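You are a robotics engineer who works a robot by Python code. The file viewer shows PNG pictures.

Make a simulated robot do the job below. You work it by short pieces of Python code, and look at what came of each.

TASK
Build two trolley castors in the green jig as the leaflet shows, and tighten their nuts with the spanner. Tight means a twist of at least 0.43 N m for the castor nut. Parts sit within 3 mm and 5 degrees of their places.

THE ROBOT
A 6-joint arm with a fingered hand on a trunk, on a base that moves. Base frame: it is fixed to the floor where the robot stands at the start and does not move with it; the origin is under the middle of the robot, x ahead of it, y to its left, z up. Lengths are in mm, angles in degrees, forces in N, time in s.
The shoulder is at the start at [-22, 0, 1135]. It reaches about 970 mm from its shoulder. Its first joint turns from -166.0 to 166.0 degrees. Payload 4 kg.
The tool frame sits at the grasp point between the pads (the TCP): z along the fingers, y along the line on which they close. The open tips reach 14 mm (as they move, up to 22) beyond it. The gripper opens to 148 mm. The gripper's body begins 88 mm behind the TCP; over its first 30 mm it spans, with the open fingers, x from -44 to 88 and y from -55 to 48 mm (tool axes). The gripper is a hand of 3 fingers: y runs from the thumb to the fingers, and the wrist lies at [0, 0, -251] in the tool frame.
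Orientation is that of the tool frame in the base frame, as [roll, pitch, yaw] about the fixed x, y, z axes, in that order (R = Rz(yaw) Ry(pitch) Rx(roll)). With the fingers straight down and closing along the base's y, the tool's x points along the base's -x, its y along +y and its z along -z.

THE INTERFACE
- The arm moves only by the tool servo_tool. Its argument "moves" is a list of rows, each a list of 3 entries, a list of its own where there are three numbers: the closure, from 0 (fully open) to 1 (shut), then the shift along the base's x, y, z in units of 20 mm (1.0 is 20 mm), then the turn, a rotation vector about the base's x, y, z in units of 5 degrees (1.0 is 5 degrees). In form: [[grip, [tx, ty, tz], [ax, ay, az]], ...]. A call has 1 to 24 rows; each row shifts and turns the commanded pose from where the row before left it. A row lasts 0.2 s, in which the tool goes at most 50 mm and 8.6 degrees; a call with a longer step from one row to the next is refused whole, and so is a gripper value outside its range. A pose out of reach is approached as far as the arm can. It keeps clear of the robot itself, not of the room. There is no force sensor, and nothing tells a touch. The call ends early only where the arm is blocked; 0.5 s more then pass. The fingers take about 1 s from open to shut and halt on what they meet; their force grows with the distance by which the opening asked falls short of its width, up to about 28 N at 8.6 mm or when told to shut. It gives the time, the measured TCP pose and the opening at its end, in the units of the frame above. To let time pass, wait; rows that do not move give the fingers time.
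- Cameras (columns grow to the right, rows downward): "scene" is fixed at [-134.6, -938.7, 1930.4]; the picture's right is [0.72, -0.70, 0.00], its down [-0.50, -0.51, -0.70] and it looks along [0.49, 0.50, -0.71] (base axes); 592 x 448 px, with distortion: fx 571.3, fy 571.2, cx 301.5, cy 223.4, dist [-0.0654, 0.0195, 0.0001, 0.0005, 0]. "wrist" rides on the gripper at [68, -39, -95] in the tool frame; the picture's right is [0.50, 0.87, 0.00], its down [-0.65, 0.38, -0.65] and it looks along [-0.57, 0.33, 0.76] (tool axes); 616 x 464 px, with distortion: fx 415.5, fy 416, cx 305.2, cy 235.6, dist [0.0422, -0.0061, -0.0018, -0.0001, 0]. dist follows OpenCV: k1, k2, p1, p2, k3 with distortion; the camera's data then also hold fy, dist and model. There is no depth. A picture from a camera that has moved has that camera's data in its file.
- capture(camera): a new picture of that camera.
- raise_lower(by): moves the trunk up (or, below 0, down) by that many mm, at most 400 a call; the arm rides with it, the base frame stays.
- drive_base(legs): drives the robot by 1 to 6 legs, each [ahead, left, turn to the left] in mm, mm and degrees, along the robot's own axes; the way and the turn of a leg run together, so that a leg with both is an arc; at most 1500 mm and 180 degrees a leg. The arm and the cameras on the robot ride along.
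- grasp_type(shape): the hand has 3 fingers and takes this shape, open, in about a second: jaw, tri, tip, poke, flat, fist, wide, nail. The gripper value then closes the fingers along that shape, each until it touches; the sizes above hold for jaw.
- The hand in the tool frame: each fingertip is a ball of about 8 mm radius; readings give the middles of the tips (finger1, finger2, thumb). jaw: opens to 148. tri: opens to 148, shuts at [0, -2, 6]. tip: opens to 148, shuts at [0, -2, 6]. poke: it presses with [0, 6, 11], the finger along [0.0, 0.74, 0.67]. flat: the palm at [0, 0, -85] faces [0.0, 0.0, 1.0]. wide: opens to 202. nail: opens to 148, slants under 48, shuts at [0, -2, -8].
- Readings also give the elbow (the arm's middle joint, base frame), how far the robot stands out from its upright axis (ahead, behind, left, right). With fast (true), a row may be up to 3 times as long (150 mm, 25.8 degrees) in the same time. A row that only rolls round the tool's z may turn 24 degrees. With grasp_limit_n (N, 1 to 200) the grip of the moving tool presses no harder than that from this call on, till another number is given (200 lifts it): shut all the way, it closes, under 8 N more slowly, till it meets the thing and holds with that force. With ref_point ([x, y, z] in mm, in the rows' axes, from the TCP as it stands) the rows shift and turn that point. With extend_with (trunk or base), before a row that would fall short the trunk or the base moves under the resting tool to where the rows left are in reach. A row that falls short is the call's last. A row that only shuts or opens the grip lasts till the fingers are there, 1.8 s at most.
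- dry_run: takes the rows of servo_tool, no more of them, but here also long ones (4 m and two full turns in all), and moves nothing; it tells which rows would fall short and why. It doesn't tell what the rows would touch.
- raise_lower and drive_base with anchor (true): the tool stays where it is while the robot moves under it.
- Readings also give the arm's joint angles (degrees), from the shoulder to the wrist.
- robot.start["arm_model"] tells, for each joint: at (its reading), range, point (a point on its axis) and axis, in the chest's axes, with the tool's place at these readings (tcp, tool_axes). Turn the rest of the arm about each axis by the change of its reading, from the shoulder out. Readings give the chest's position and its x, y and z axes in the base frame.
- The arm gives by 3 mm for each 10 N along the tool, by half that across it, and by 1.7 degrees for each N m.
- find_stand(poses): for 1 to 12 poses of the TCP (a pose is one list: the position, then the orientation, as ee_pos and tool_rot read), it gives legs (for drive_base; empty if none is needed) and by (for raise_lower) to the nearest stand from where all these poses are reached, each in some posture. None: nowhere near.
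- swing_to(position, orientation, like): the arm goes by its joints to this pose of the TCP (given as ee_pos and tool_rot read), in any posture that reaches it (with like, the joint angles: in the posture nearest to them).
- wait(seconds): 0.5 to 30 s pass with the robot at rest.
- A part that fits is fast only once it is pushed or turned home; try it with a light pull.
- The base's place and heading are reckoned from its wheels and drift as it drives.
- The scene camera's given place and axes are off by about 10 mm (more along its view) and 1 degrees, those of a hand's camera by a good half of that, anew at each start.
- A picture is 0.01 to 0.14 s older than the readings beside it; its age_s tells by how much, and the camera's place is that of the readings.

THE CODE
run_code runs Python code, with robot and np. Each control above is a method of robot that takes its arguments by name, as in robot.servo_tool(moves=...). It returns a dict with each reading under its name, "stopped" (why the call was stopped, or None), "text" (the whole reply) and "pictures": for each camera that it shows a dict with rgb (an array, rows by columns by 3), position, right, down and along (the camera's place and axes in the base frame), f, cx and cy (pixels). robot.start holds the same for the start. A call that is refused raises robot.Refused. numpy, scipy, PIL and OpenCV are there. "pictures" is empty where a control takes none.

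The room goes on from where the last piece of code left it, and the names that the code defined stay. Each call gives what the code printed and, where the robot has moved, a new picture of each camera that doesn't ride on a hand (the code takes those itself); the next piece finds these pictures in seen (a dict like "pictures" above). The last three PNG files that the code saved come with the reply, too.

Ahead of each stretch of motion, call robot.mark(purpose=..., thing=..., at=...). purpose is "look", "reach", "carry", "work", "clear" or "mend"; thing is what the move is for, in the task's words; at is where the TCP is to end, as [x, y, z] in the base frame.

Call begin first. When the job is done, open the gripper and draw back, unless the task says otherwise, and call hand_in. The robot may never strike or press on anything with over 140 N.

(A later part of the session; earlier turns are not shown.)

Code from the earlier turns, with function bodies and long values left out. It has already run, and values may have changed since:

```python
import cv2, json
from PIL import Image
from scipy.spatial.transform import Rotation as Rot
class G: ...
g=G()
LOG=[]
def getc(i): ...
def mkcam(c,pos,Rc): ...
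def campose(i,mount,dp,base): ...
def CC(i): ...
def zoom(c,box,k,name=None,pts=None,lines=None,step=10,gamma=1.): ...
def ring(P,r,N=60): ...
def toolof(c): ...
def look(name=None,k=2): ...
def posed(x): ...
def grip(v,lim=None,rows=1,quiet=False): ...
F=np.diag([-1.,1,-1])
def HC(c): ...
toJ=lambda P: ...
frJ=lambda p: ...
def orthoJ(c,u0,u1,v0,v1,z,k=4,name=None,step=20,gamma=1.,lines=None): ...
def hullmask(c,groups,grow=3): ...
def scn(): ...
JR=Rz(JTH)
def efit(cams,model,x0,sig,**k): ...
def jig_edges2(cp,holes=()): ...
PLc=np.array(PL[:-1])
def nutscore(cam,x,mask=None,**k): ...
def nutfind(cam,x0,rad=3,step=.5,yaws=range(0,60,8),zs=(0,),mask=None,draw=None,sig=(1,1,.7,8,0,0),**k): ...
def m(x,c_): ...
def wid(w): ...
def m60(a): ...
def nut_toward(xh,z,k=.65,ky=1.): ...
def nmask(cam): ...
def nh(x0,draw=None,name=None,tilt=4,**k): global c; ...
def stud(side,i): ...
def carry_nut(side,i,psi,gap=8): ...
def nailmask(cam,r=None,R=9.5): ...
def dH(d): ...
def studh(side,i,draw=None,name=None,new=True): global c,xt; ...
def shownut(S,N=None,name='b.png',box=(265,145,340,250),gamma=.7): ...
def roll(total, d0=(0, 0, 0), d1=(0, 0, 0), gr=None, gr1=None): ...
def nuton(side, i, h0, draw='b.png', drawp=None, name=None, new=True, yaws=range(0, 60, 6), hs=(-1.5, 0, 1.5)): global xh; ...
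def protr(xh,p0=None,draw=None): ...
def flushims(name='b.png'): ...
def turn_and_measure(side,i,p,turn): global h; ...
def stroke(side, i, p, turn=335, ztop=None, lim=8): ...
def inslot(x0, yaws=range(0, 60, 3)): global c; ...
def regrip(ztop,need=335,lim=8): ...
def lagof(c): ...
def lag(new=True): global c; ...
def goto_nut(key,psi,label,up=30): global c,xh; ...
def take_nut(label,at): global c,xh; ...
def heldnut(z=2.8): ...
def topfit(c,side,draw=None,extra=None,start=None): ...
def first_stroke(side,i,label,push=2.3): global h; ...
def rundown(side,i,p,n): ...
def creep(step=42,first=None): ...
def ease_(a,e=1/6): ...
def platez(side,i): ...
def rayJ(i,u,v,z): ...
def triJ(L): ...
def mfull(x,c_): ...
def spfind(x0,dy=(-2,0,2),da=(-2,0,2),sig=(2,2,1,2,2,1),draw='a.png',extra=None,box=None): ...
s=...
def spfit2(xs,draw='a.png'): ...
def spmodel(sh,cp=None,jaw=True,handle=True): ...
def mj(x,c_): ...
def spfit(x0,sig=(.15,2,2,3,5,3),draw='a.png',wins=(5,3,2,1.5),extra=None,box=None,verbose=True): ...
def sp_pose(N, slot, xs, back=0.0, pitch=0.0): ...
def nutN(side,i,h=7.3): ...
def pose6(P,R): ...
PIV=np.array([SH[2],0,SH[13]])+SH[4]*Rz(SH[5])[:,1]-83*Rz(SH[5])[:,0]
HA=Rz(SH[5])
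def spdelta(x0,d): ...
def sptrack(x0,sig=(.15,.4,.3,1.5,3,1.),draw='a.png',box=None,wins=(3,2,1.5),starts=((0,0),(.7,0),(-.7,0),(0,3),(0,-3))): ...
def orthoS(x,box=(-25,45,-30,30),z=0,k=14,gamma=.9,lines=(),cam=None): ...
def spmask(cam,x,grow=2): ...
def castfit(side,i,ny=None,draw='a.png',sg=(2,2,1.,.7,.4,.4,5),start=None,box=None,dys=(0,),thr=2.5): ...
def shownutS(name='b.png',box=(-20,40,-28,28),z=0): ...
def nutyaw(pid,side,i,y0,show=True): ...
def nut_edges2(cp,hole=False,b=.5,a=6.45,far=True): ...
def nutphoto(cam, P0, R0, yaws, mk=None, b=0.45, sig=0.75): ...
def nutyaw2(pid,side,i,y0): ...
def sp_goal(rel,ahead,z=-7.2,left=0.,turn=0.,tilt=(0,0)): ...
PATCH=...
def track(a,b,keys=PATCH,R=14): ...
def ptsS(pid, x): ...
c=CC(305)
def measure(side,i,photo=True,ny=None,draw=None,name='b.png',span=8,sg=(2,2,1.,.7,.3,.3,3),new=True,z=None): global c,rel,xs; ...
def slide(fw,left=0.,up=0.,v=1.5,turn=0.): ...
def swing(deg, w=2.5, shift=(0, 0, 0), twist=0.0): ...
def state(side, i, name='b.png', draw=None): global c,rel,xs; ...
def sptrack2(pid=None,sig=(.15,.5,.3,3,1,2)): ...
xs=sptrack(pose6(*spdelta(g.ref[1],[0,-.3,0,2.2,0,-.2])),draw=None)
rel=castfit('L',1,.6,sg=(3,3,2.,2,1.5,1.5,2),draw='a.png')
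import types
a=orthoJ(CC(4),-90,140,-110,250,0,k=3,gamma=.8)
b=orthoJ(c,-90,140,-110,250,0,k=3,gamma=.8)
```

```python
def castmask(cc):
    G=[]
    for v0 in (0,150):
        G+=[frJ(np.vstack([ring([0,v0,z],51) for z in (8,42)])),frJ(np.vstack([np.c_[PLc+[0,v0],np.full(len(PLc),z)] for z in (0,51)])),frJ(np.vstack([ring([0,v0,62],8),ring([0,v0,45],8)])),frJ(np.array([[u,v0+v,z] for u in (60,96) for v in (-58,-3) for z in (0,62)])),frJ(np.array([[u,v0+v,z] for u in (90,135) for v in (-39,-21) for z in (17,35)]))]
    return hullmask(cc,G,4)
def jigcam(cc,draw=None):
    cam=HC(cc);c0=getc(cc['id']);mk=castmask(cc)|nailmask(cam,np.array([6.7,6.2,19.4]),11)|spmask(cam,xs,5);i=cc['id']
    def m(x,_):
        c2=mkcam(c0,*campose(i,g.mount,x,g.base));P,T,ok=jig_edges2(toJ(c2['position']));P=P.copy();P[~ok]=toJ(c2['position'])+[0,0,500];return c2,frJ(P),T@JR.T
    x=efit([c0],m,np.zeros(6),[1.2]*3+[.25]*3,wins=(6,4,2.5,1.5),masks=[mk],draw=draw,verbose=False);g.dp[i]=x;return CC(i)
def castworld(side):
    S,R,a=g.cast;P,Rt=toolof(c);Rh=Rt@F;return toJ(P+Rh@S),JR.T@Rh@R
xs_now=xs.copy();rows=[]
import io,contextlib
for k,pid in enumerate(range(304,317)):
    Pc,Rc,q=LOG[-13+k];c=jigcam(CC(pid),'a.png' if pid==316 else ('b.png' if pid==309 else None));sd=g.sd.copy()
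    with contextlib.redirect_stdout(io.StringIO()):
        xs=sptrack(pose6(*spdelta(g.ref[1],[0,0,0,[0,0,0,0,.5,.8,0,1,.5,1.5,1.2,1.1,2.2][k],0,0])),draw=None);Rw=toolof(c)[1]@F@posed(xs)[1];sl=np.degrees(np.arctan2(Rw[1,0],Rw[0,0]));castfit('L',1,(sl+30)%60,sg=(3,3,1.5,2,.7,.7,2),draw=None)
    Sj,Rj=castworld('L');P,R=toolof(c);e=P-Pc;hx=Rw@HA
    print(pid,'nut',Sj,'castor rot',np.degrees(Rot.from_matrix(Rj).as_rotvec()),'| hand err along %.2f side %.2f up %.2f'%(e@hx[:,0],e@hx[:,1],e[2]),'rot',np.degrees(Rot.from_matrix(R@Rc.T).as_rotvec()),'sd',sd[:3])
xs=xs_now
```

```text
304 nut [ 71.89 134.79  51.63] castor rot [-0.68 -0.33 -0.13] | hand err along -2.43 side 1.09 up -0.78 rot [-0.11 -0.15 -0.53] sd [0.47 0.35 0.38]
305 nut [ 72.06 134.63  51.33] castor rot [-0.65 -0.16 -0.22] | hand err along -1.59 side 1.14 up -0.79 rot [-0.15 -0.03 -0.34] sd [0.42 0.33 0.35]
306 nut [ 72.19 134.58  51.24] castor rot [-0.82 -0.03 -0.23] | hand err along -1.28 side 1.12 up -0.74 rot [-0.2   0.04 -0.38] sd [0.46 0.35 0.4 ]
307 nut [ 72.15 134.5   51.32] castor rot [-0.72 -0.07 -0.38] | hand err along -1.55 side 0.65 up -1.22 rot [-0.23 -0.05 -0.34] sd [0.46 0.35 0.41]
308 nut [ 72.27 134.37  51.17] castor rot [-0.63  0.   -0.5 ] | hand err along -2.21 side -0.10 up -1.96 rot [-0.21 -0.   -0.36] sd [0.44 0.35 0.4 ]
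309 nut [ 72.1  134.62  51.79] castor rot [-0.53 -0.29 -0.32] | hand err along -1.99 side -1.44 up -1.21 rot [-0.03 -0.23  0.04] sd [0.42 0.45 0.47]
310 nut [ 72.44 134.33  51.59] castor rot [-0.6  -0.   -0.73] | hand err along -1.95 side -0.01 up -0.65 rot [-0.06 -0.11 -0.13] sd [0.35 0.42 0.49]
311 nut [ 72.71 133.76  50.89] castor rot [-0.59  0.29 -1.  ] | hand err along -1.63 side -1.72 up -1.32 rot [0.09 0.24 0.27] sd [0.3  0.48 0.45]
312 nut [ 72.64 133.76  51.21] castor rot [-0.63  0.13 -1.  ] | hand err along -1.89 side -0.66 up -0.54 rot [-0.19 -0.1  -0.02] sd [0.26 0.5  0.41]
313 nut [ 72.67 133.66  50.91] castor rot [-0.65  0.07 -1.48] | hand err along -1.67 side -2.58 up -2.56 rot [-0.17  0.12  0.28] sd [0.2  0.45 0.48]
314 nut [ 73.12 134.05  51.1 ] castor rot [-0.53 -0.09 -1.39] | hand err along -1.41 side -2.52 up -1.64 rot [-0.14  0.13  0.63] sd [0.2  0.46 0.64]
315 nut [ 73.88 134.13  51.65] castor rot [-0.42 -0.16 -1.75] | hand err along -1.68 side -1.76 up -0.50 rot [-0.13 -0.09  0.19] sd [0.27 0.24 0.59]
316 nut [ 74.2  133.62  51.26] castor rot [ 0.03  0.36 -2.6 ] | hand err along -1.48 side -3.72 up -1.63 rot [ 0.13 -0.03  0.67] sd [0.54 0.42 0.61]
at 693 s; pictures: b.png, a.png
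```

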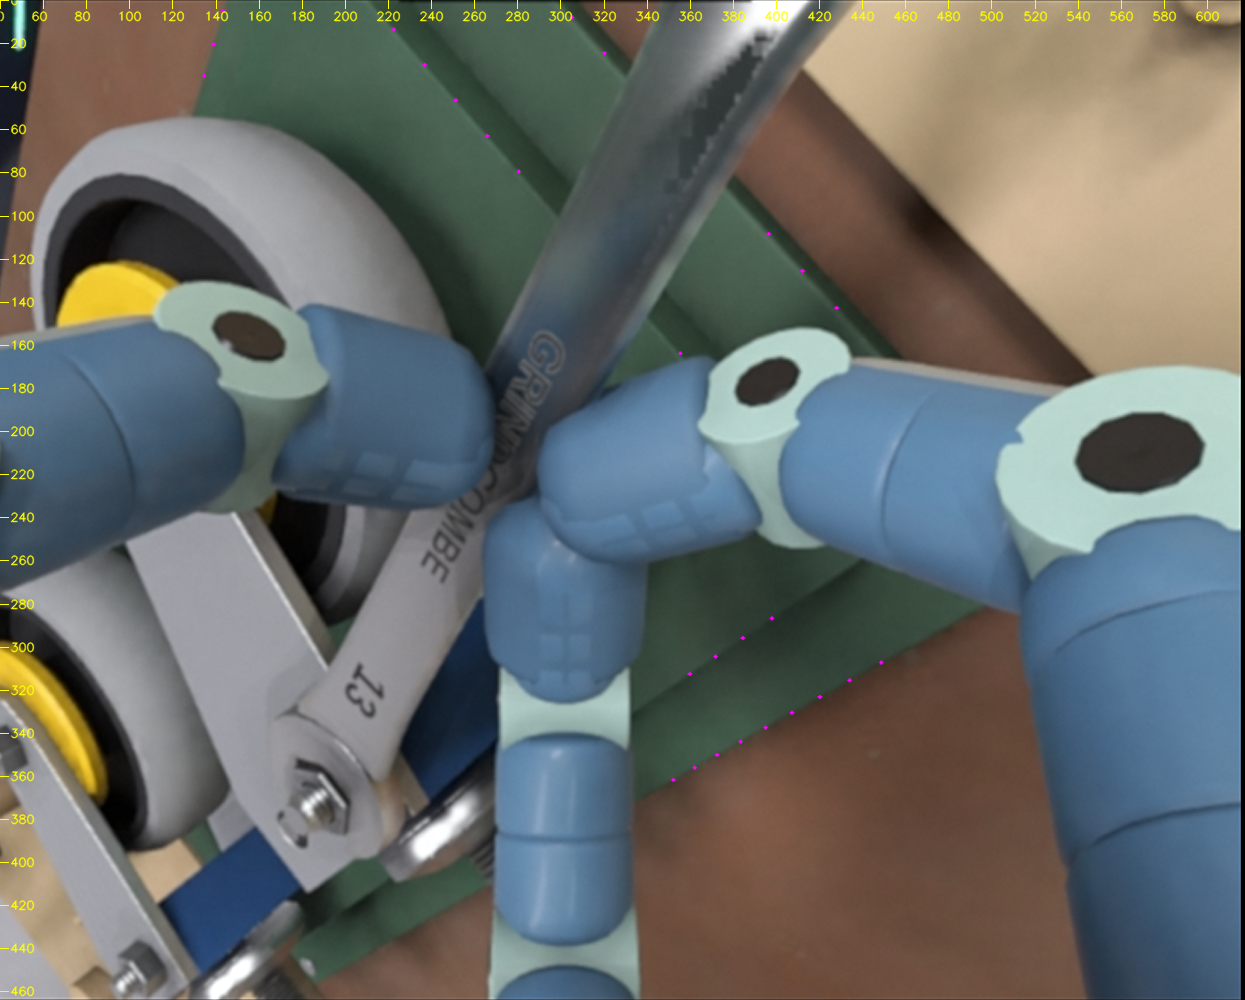

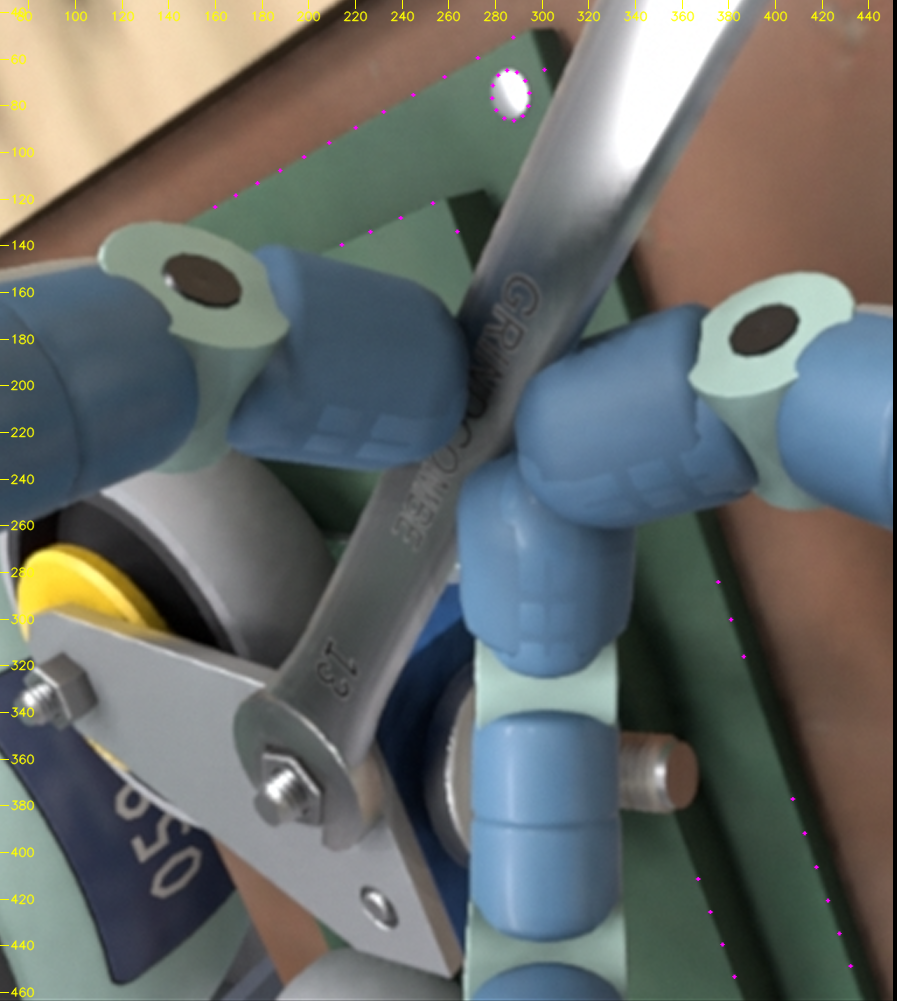

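```python
PATCH['f2']=(304,333,30,12)
def gauge(side,i,name='b.png',ref=None):
    global c,xs,rel
    c=look();c=jigcam(c);t=track(ref or g.gref,c['id'],['13','G','thumbpin','f1pin','f2'])
    xs=sptrack(xs*0+pose6(*spdelta(g.ref[1],g.dguess)),sig=(.15,1.5,.6,2,3,1.5),draw='a.png',wins=(5,3,2,1.5))
    P0,R0=posed(g.ref[1]);P,R=posed(xs);Rh=R0@HA;g.dguess=np.r_[0,(Rh.T@(P+R@PIV-P0-R0@PIV))[1],0,np.degrees(Rot.from_matrix(Rh.T@R@HA).as_rotvec())[[2,0,1]]*[1,.7,.7]]
    Rw=toolof(c)[1]@F@R;sl=np.degrees(np.arctan2(Rw[1,0],Rw[0,0]));rel=castfit(side,i,(sl+30)%60,sg=(3,3,1.5,2,.7,.7,2),draw=None);shownutS(name)
    Sj,Rj=castworld(side);Pt,Rt=toolof(c);e=Pt-g.P;hx=Rw@HA;S,Rc,a=g.cast;Rq=Rc.T@R;jaw=np.degrees(np.arctan2(Rq[1,0],Rq[0,0]))
    print('>> swung %.1f jaw vs castor %.2f | thumb moved %.2f px | nut'%(g.swung,jaw,t['thumbpin'][0]),Sj,'castor rot',np.degrees(Rot.from_matrix(Rj).as_rotvec()),'| hand lag %.2f up %.2f'%(-(e-[.9,1.7,0])@hx[:,1],e[2]));return t
g.gref=316;g.dguess=np.array([0,-.3,0,2.2,0,-.2])
grip(1.,8,rows=3,quiet=True);gauge('L',1);pass
```

```text
pic 317 tcp [ 695.7  -124.48  915.78] off [ 0.27  2.61 -3.06] rot [-0.02  0.19 -0.11] tips [ 6.14  5.35 19.4 ] [-8.9 -9.8 -6. ]
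316 -> 317 13(-0.98 -0.53|0.89) G(-1.17 -1.30|0.82) thumbpin(-1.32 -0.88|0.98) f1pin(-0.95 -0.26|0.98) f2(-0.79 -0.48|0.96)
spanner vs first hold: shift [ 0.15 -0.42  2.22] yaw roll pitch [2.11 0.42 1.65] score 534
castor shift [ 2.45 -0.89  0.74] yaw/tilts [-3.02 -0.06  0.52] nut world yaw 59.4 sd [0.28 0.19 0.19 1.65]
stud foot in jaw frame: ahead 1.77 left 0.70 z -5.52 | nut turned -1.3 | tilts [ 0.67 -1.23]
>> swung 74.0 jaw vs castor -125.24 | thumb moved -1.32 px | nut [ 74.23 133.7   51.24] castor rot [-0.06  0.52 -2.72] | hand lag 0.85 up -2.29
at 694 s; pictures: scene, a.png, b.png
```

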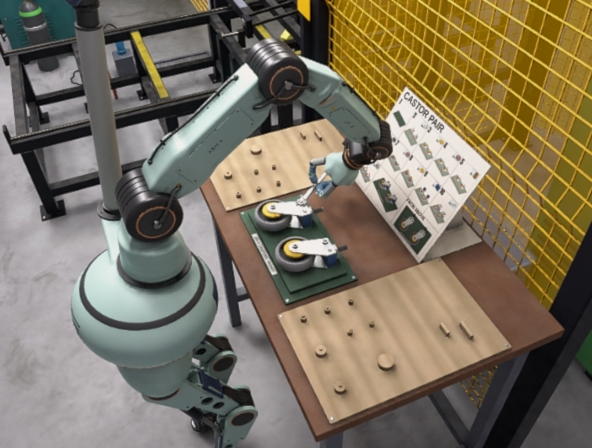

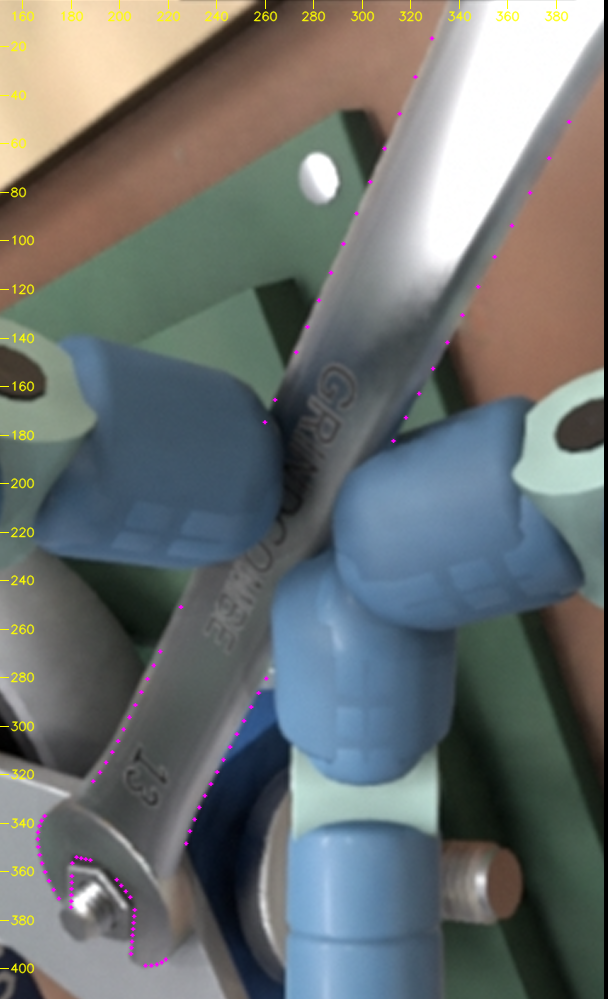

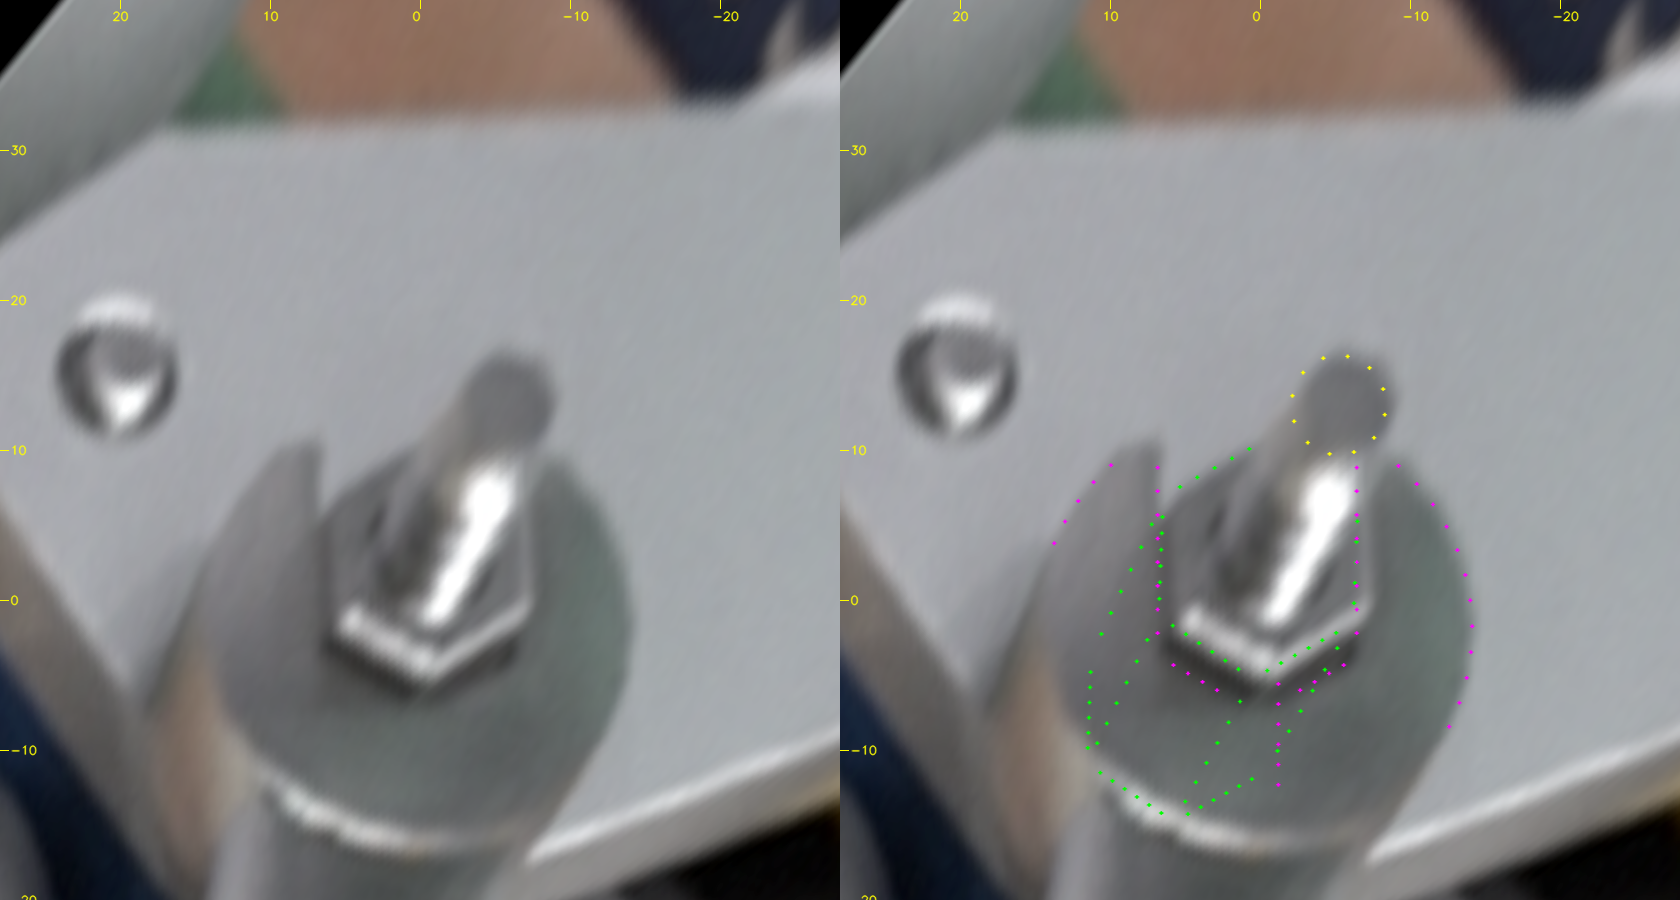

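```python
g.gref=317;g.dguess=np.array([0,-.7,0,2.2,0,-.2]);swing(6,w=2,shift=(0,0,.3));gauge('L',1);pass
```

```text
pic 318 tcp [ 697.59 -133.21  916.21] off [ 0.96  2.7  -2.93] rot [-0.23 -0.03  0.09] tips [ 6.14  5.35 19.9 ] [-8.9 -9.8 -6.6]
317 -> 318 13(0.18 -0.10|0.92) G(-1.10 -0.43|0.87) thumbpin(-1.76 -0.74|0.96) f1pin(-0.51 0.08|0.98) f2(-0.59 -0.10|0.97)
spanner vs first hold: shift [ 0.08 -0.66  2.35] yaw roll pitch [2.37 0.35 1.79] score 510
castor shift [ 2.33 -1.17  0.6 ] yaw/tilts [-2.59 -0.17  0.29] nut world yaw 55.0 sd [0.29 0.16 0.19 1.69]
stud foot in jaw frame: ahead 2.02 left 0.54 z -5.74 | nut turned -0.1 | tilts [ 0.68 -1.44]
>> swung 80.0 jaw vs castor -131.24 | thumb moved -1.76 px | nut [ 74.12 133.42  51.1 ] castor rot [-0.17  0.29 -2.29] | hand lag 1.02 up -2.16
at 695 s; pictures: scene, a.png, b.png
```

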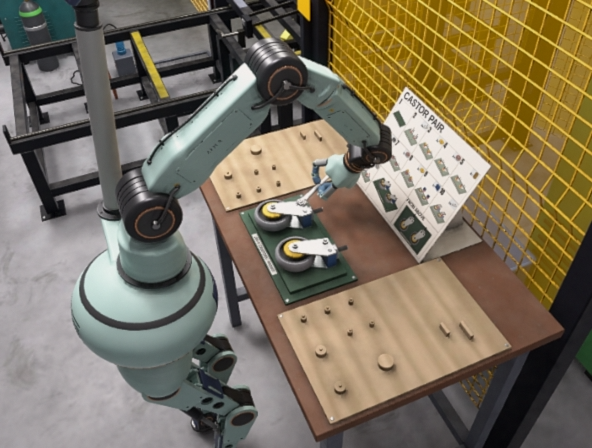

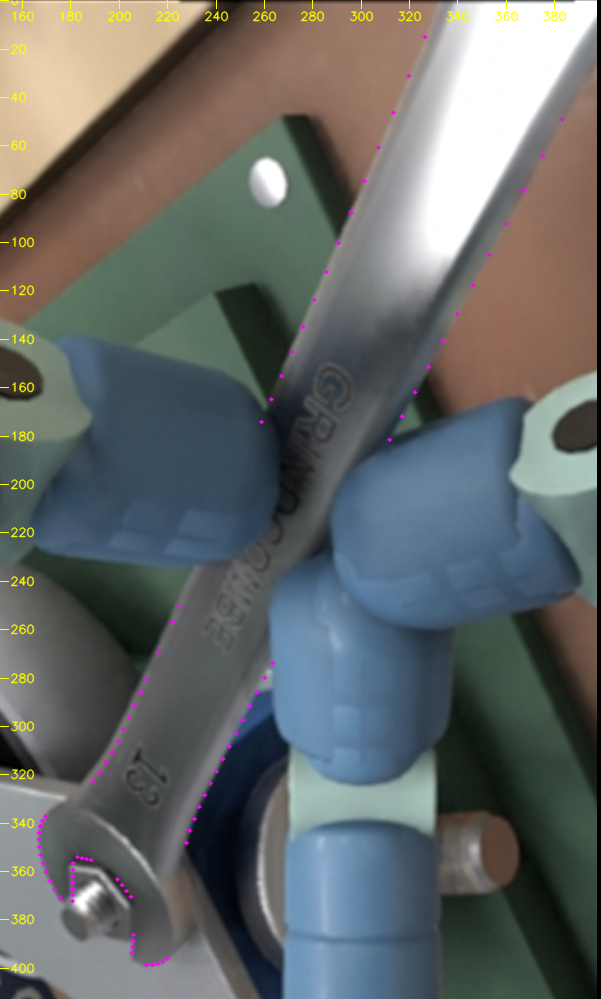

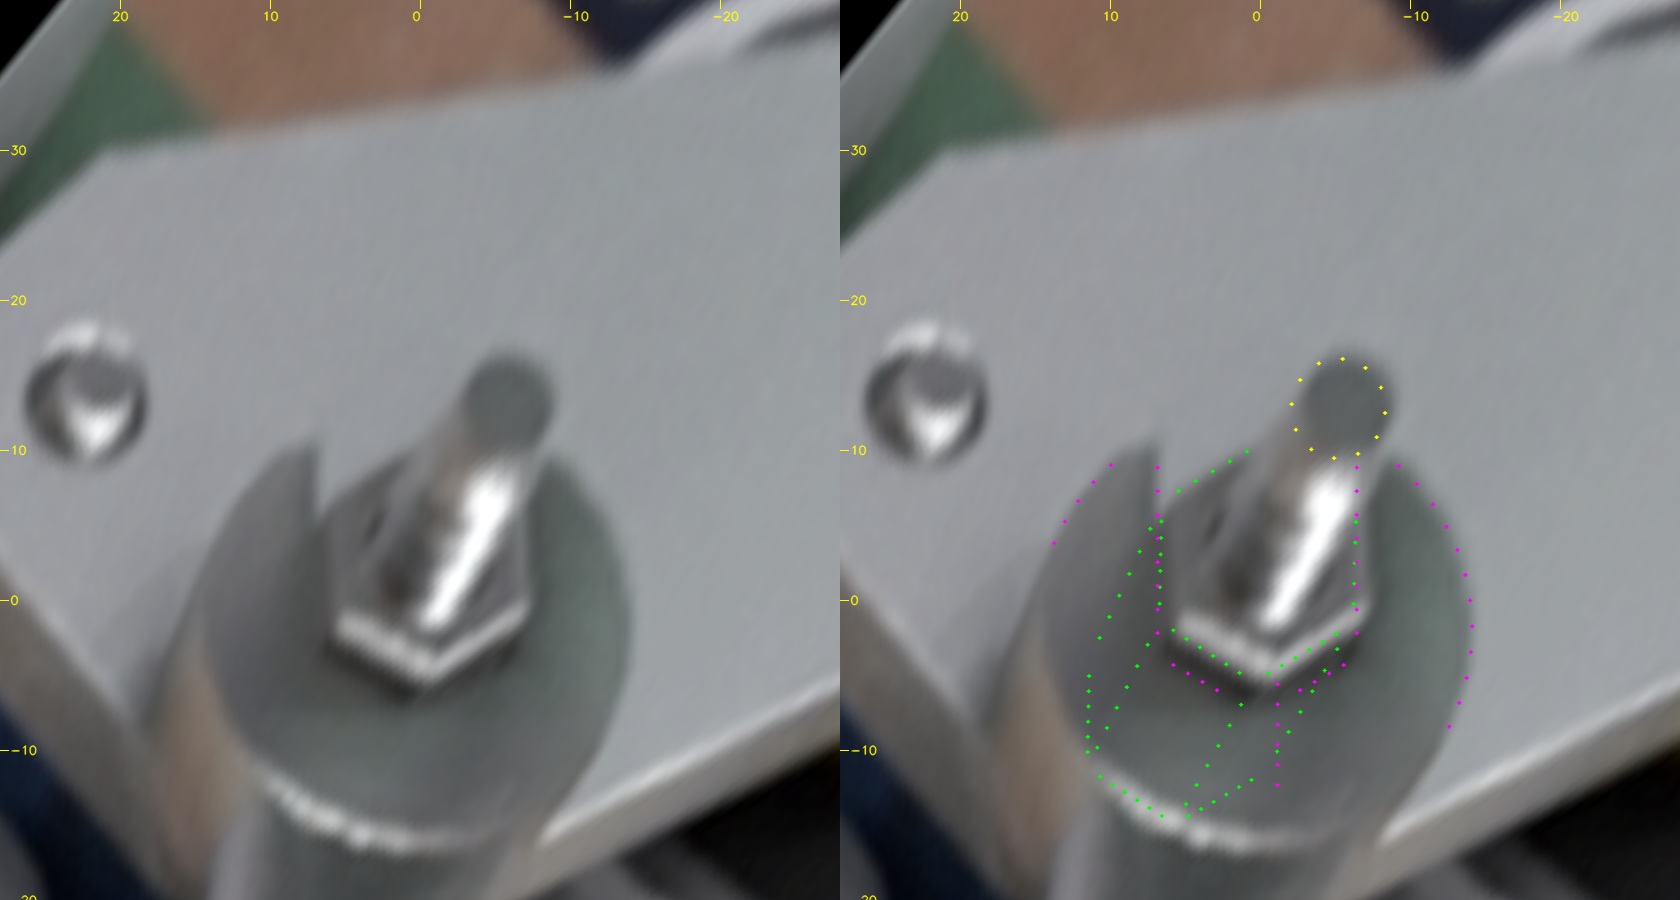

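```python
swing(6,w=2,shift=(0,0,.3));gauge('L',1);pass
```

```text
pic 319 tcp [ 696.74 -141.56  916.34] off [-0.15  3.26 -3.1 ] rot [-0.23  0.31 -0.09] tips [ 5.83  5.35 20.  ] [-9.1 -9.8 -5.1]
317 -> 319 13(0.30 0.70|0.76) G(-5.07 -1.98|0.82) thumbpin(-4.87 -2.38|0.90) f1pin(-1.79 -0.17|0.98) f2(-2.36 -0.39|0.94)
spanner vs first hold: shift [ 0.27 -2.87 -1.81] yaw roll pitch [ 4.37  3.5  -1.06] score 487
castor shift [ 1.54 -1.23  0.25] yaw/tilts [-1.36 -0.47  0.12] nut world yaw 51.2 sd [0.29 0.12 0.18 1.76]
stud foot in jaw frame: ahead 2.59 left -0.37 z -6.68 | nut turned 0.2 | tilts [-0.92  2.29]
>> swung 86.0 jaw vs castor -136.60 | thumb moved -4.87 px | nut [ 73.32 133.36  50.75] castor rot [-0.47  0.12 -1.06] | hand lag 1.39 up -2.63
at 696 s; pictures: scene, a.png, b.png
```

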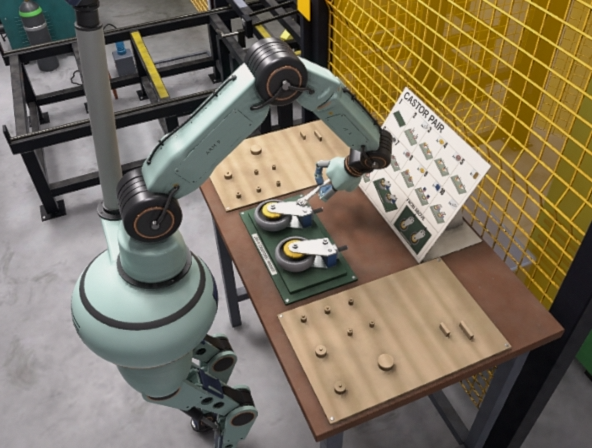

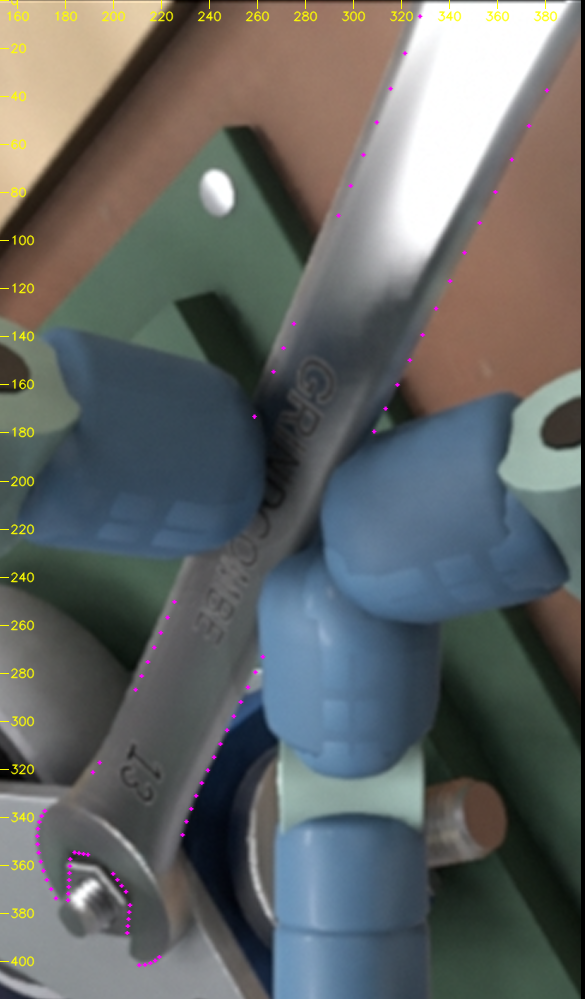

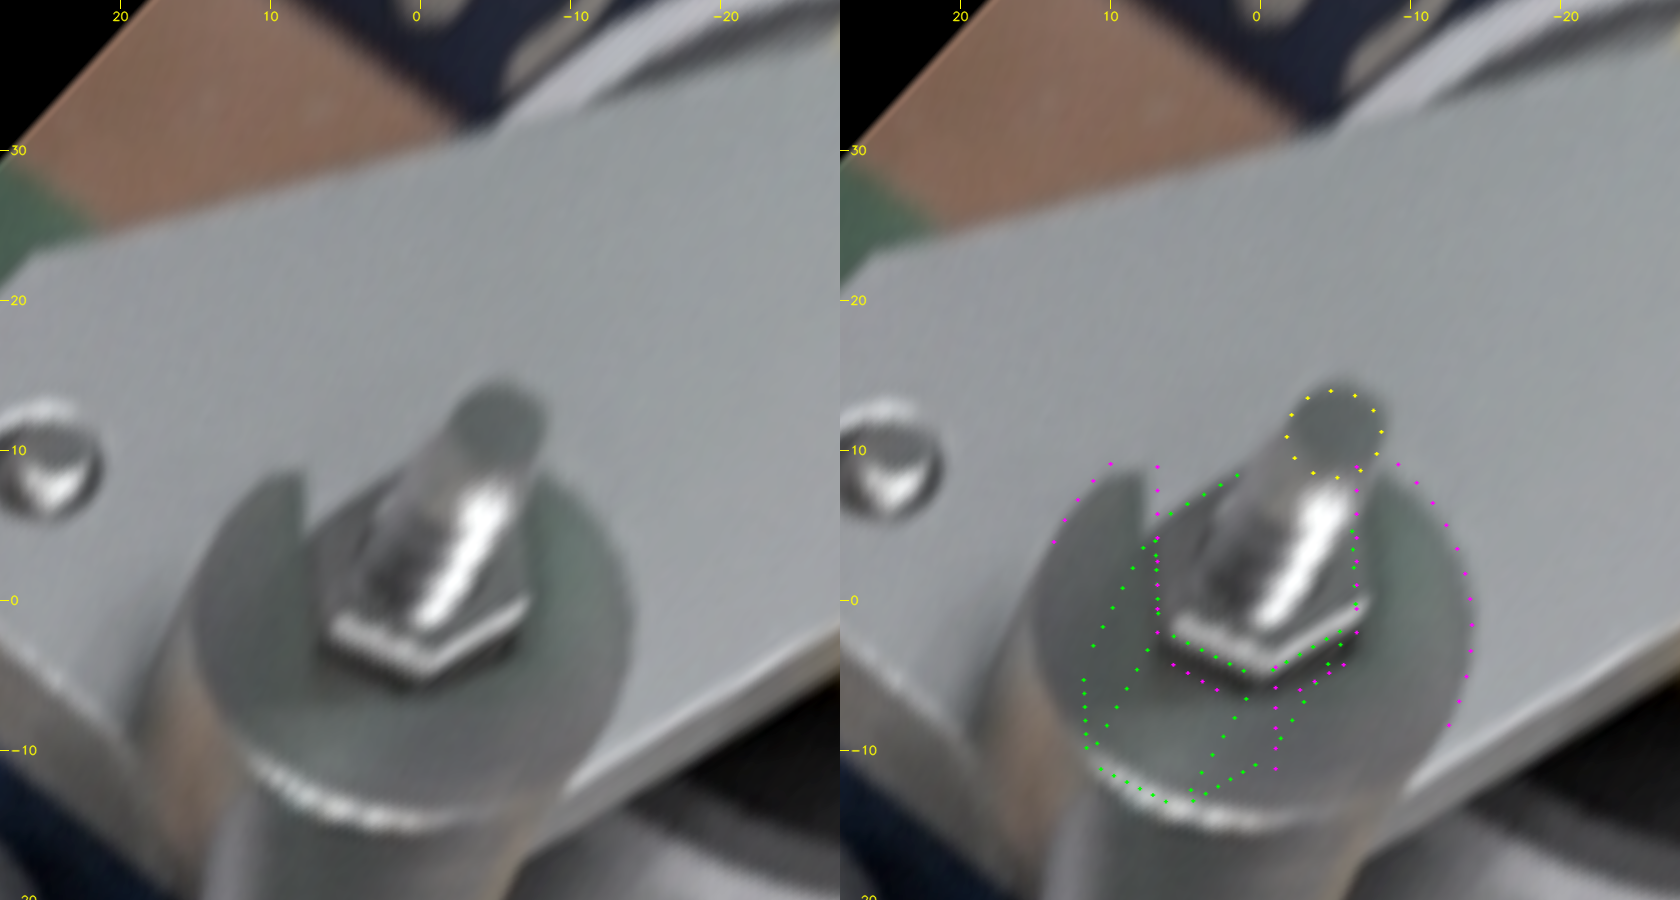

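```python
ims=[];PLo=np.c_[np.vstack([PLc,PLc[:1]])+[0,150],np.full(9,50.5)]
for pid in (306,314,317,319):
    cc=CC(pid);im=orthoJ(cc,-25,100,85,178,51,k=6.5,gamma=.9,lines=[PLo,ring([72,106,0],4.5)]);cv2.putText(im,str(pid),(500,790),0,.8,(0,255,255),2);ims.append(im)
Image.fromarray(np.vstack([np.hstack(ims[:2]),np.hstack(ims[2:])])).save('a.png')
rel=castfit('L',1,51,sg=(3,3,1.5,2,.7,.7,2),draw='b.png');g.s319=scn()
```

```text
castor shift [ 1.54 -1.23  0.25] yaw/tilts [-1.36 -0.47  0.12] nut world yaw 51.3 sd [0.29 0.12 0.18 1.75]
stud foot in jaw frame: ahead 2.59 left -0.37 z -6.68 | nut turned 0.3 | tilts [-0.92  2.29]
at 696 s; pictures: a.png, b.png
```

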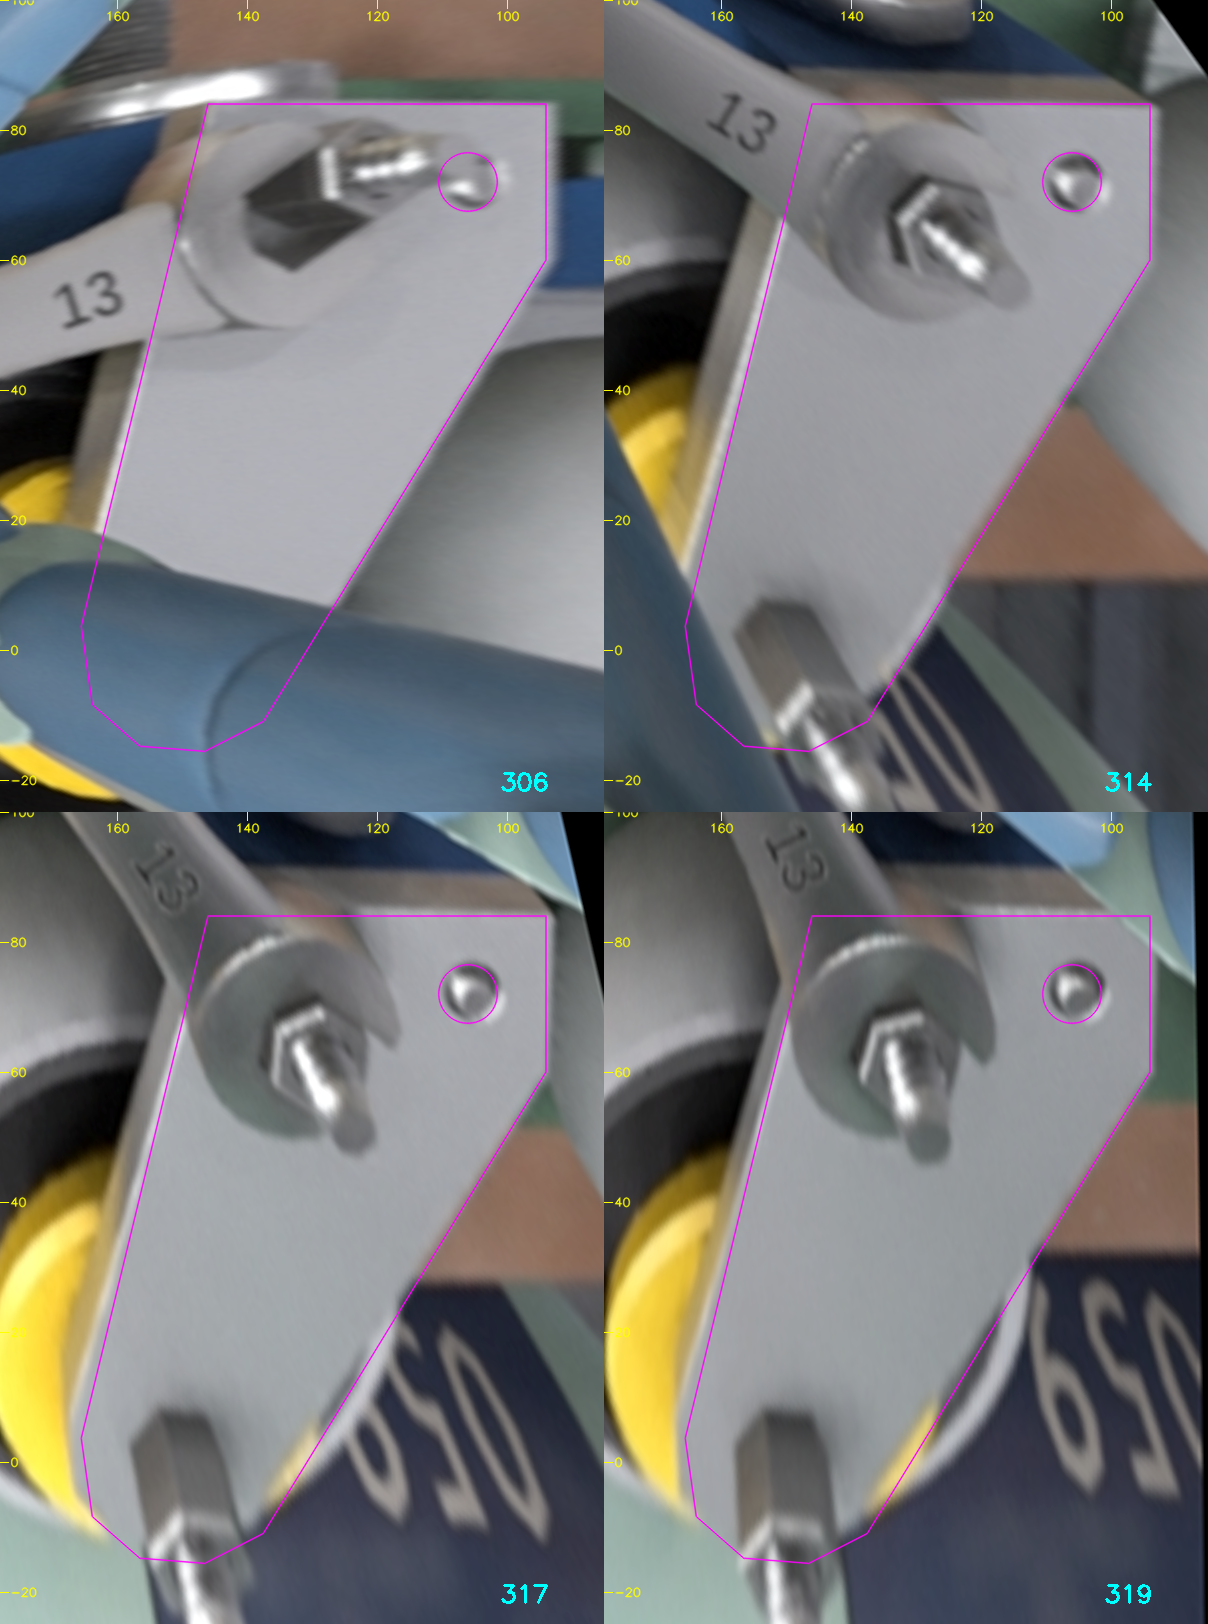

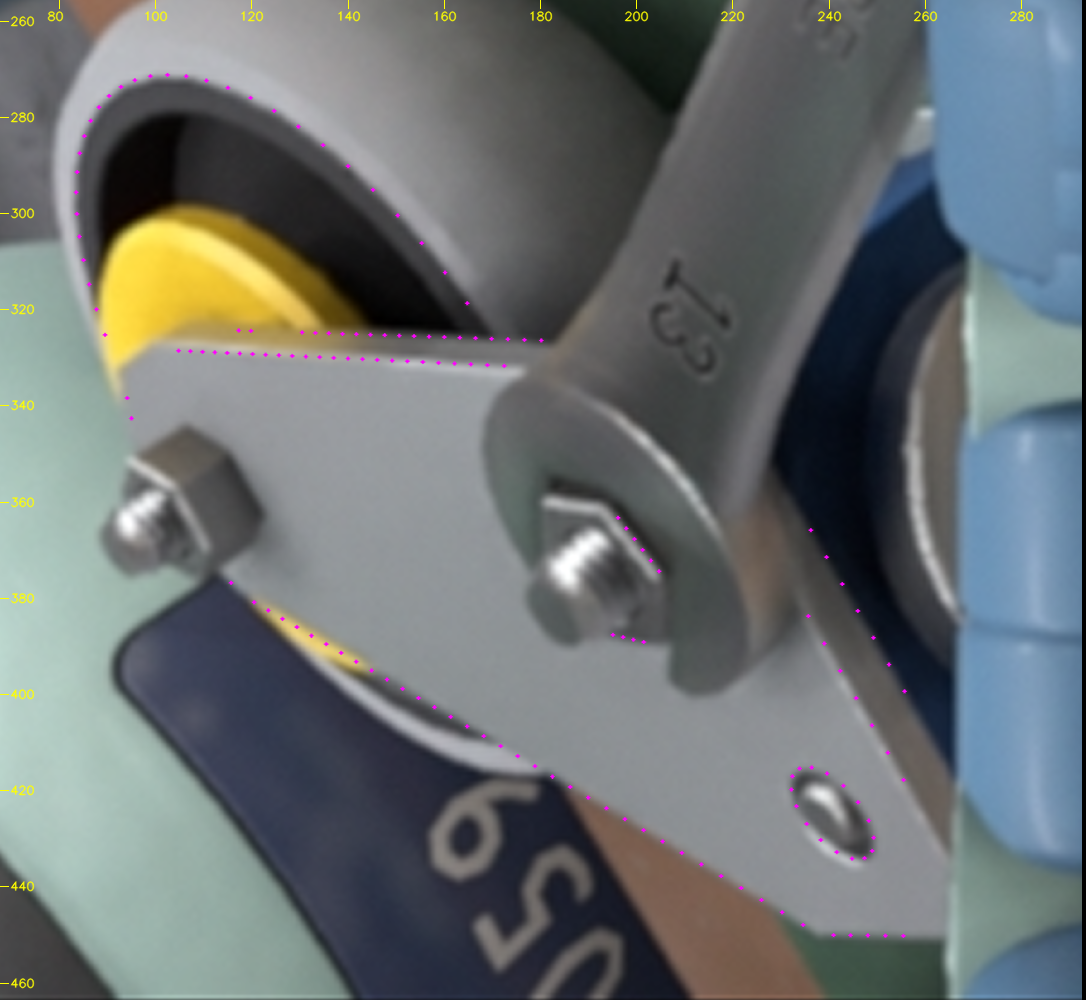

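```python
g.gref=316;g.dguess=np.array([0,-.8,0,2.8,0,-.2])
grip(1.,15,rows=1,quiet=True);swing(10,w=2.5,shift=(0,0,.4));gauge('L',1);print(g.last['joint angles'])
```

```text
pic 320 tcp [ 695.45 -157.39  919.11] off [ 0.18  2.17 -0.74] rot [0.07 0.19 0.07] tips [ 5.44  5.35 19.6 ] [-8.9 -9.8 -6. ]
316 -> 320 13(0.18 -2.24|0.82) G(-4.82 -0.57|0.66) thumbpin(-4.24 -2.03|0.88) f1pin(-2.48 -0.26|0.97) f2(-2.24 -1.13|0.94)
spanner vs first hold: shift [ 0.39 -2.2  -1.7 ] yaw roll pitch [3.23 1.26 0.23] score 545
castor shift [ 2.   -1.5   0.77] yaw/tilts [-1.1  -0.   -0.32] nut world yaw 38.4 sd [0.33 0.08 0.19 1.77]
stud foot in jaw frame: ahead 1.91 left -0.23 z -5.88 | nut turned -1.5 | tilts [0.87 0.88]
>> swung 96.0 jaw vs castor -147.88 | thumb moved -4.24 px | nut [ 73.8  133.09  51.27] castor rot [-0.   -0.32 -0.8 ] | hand lag -0.11 up -1.09
[4.1, 35.9, 0.0, 102.5, 40.6, 58.2, 48.3]
at 697 s; pictures: scene, a.png, b.png
```

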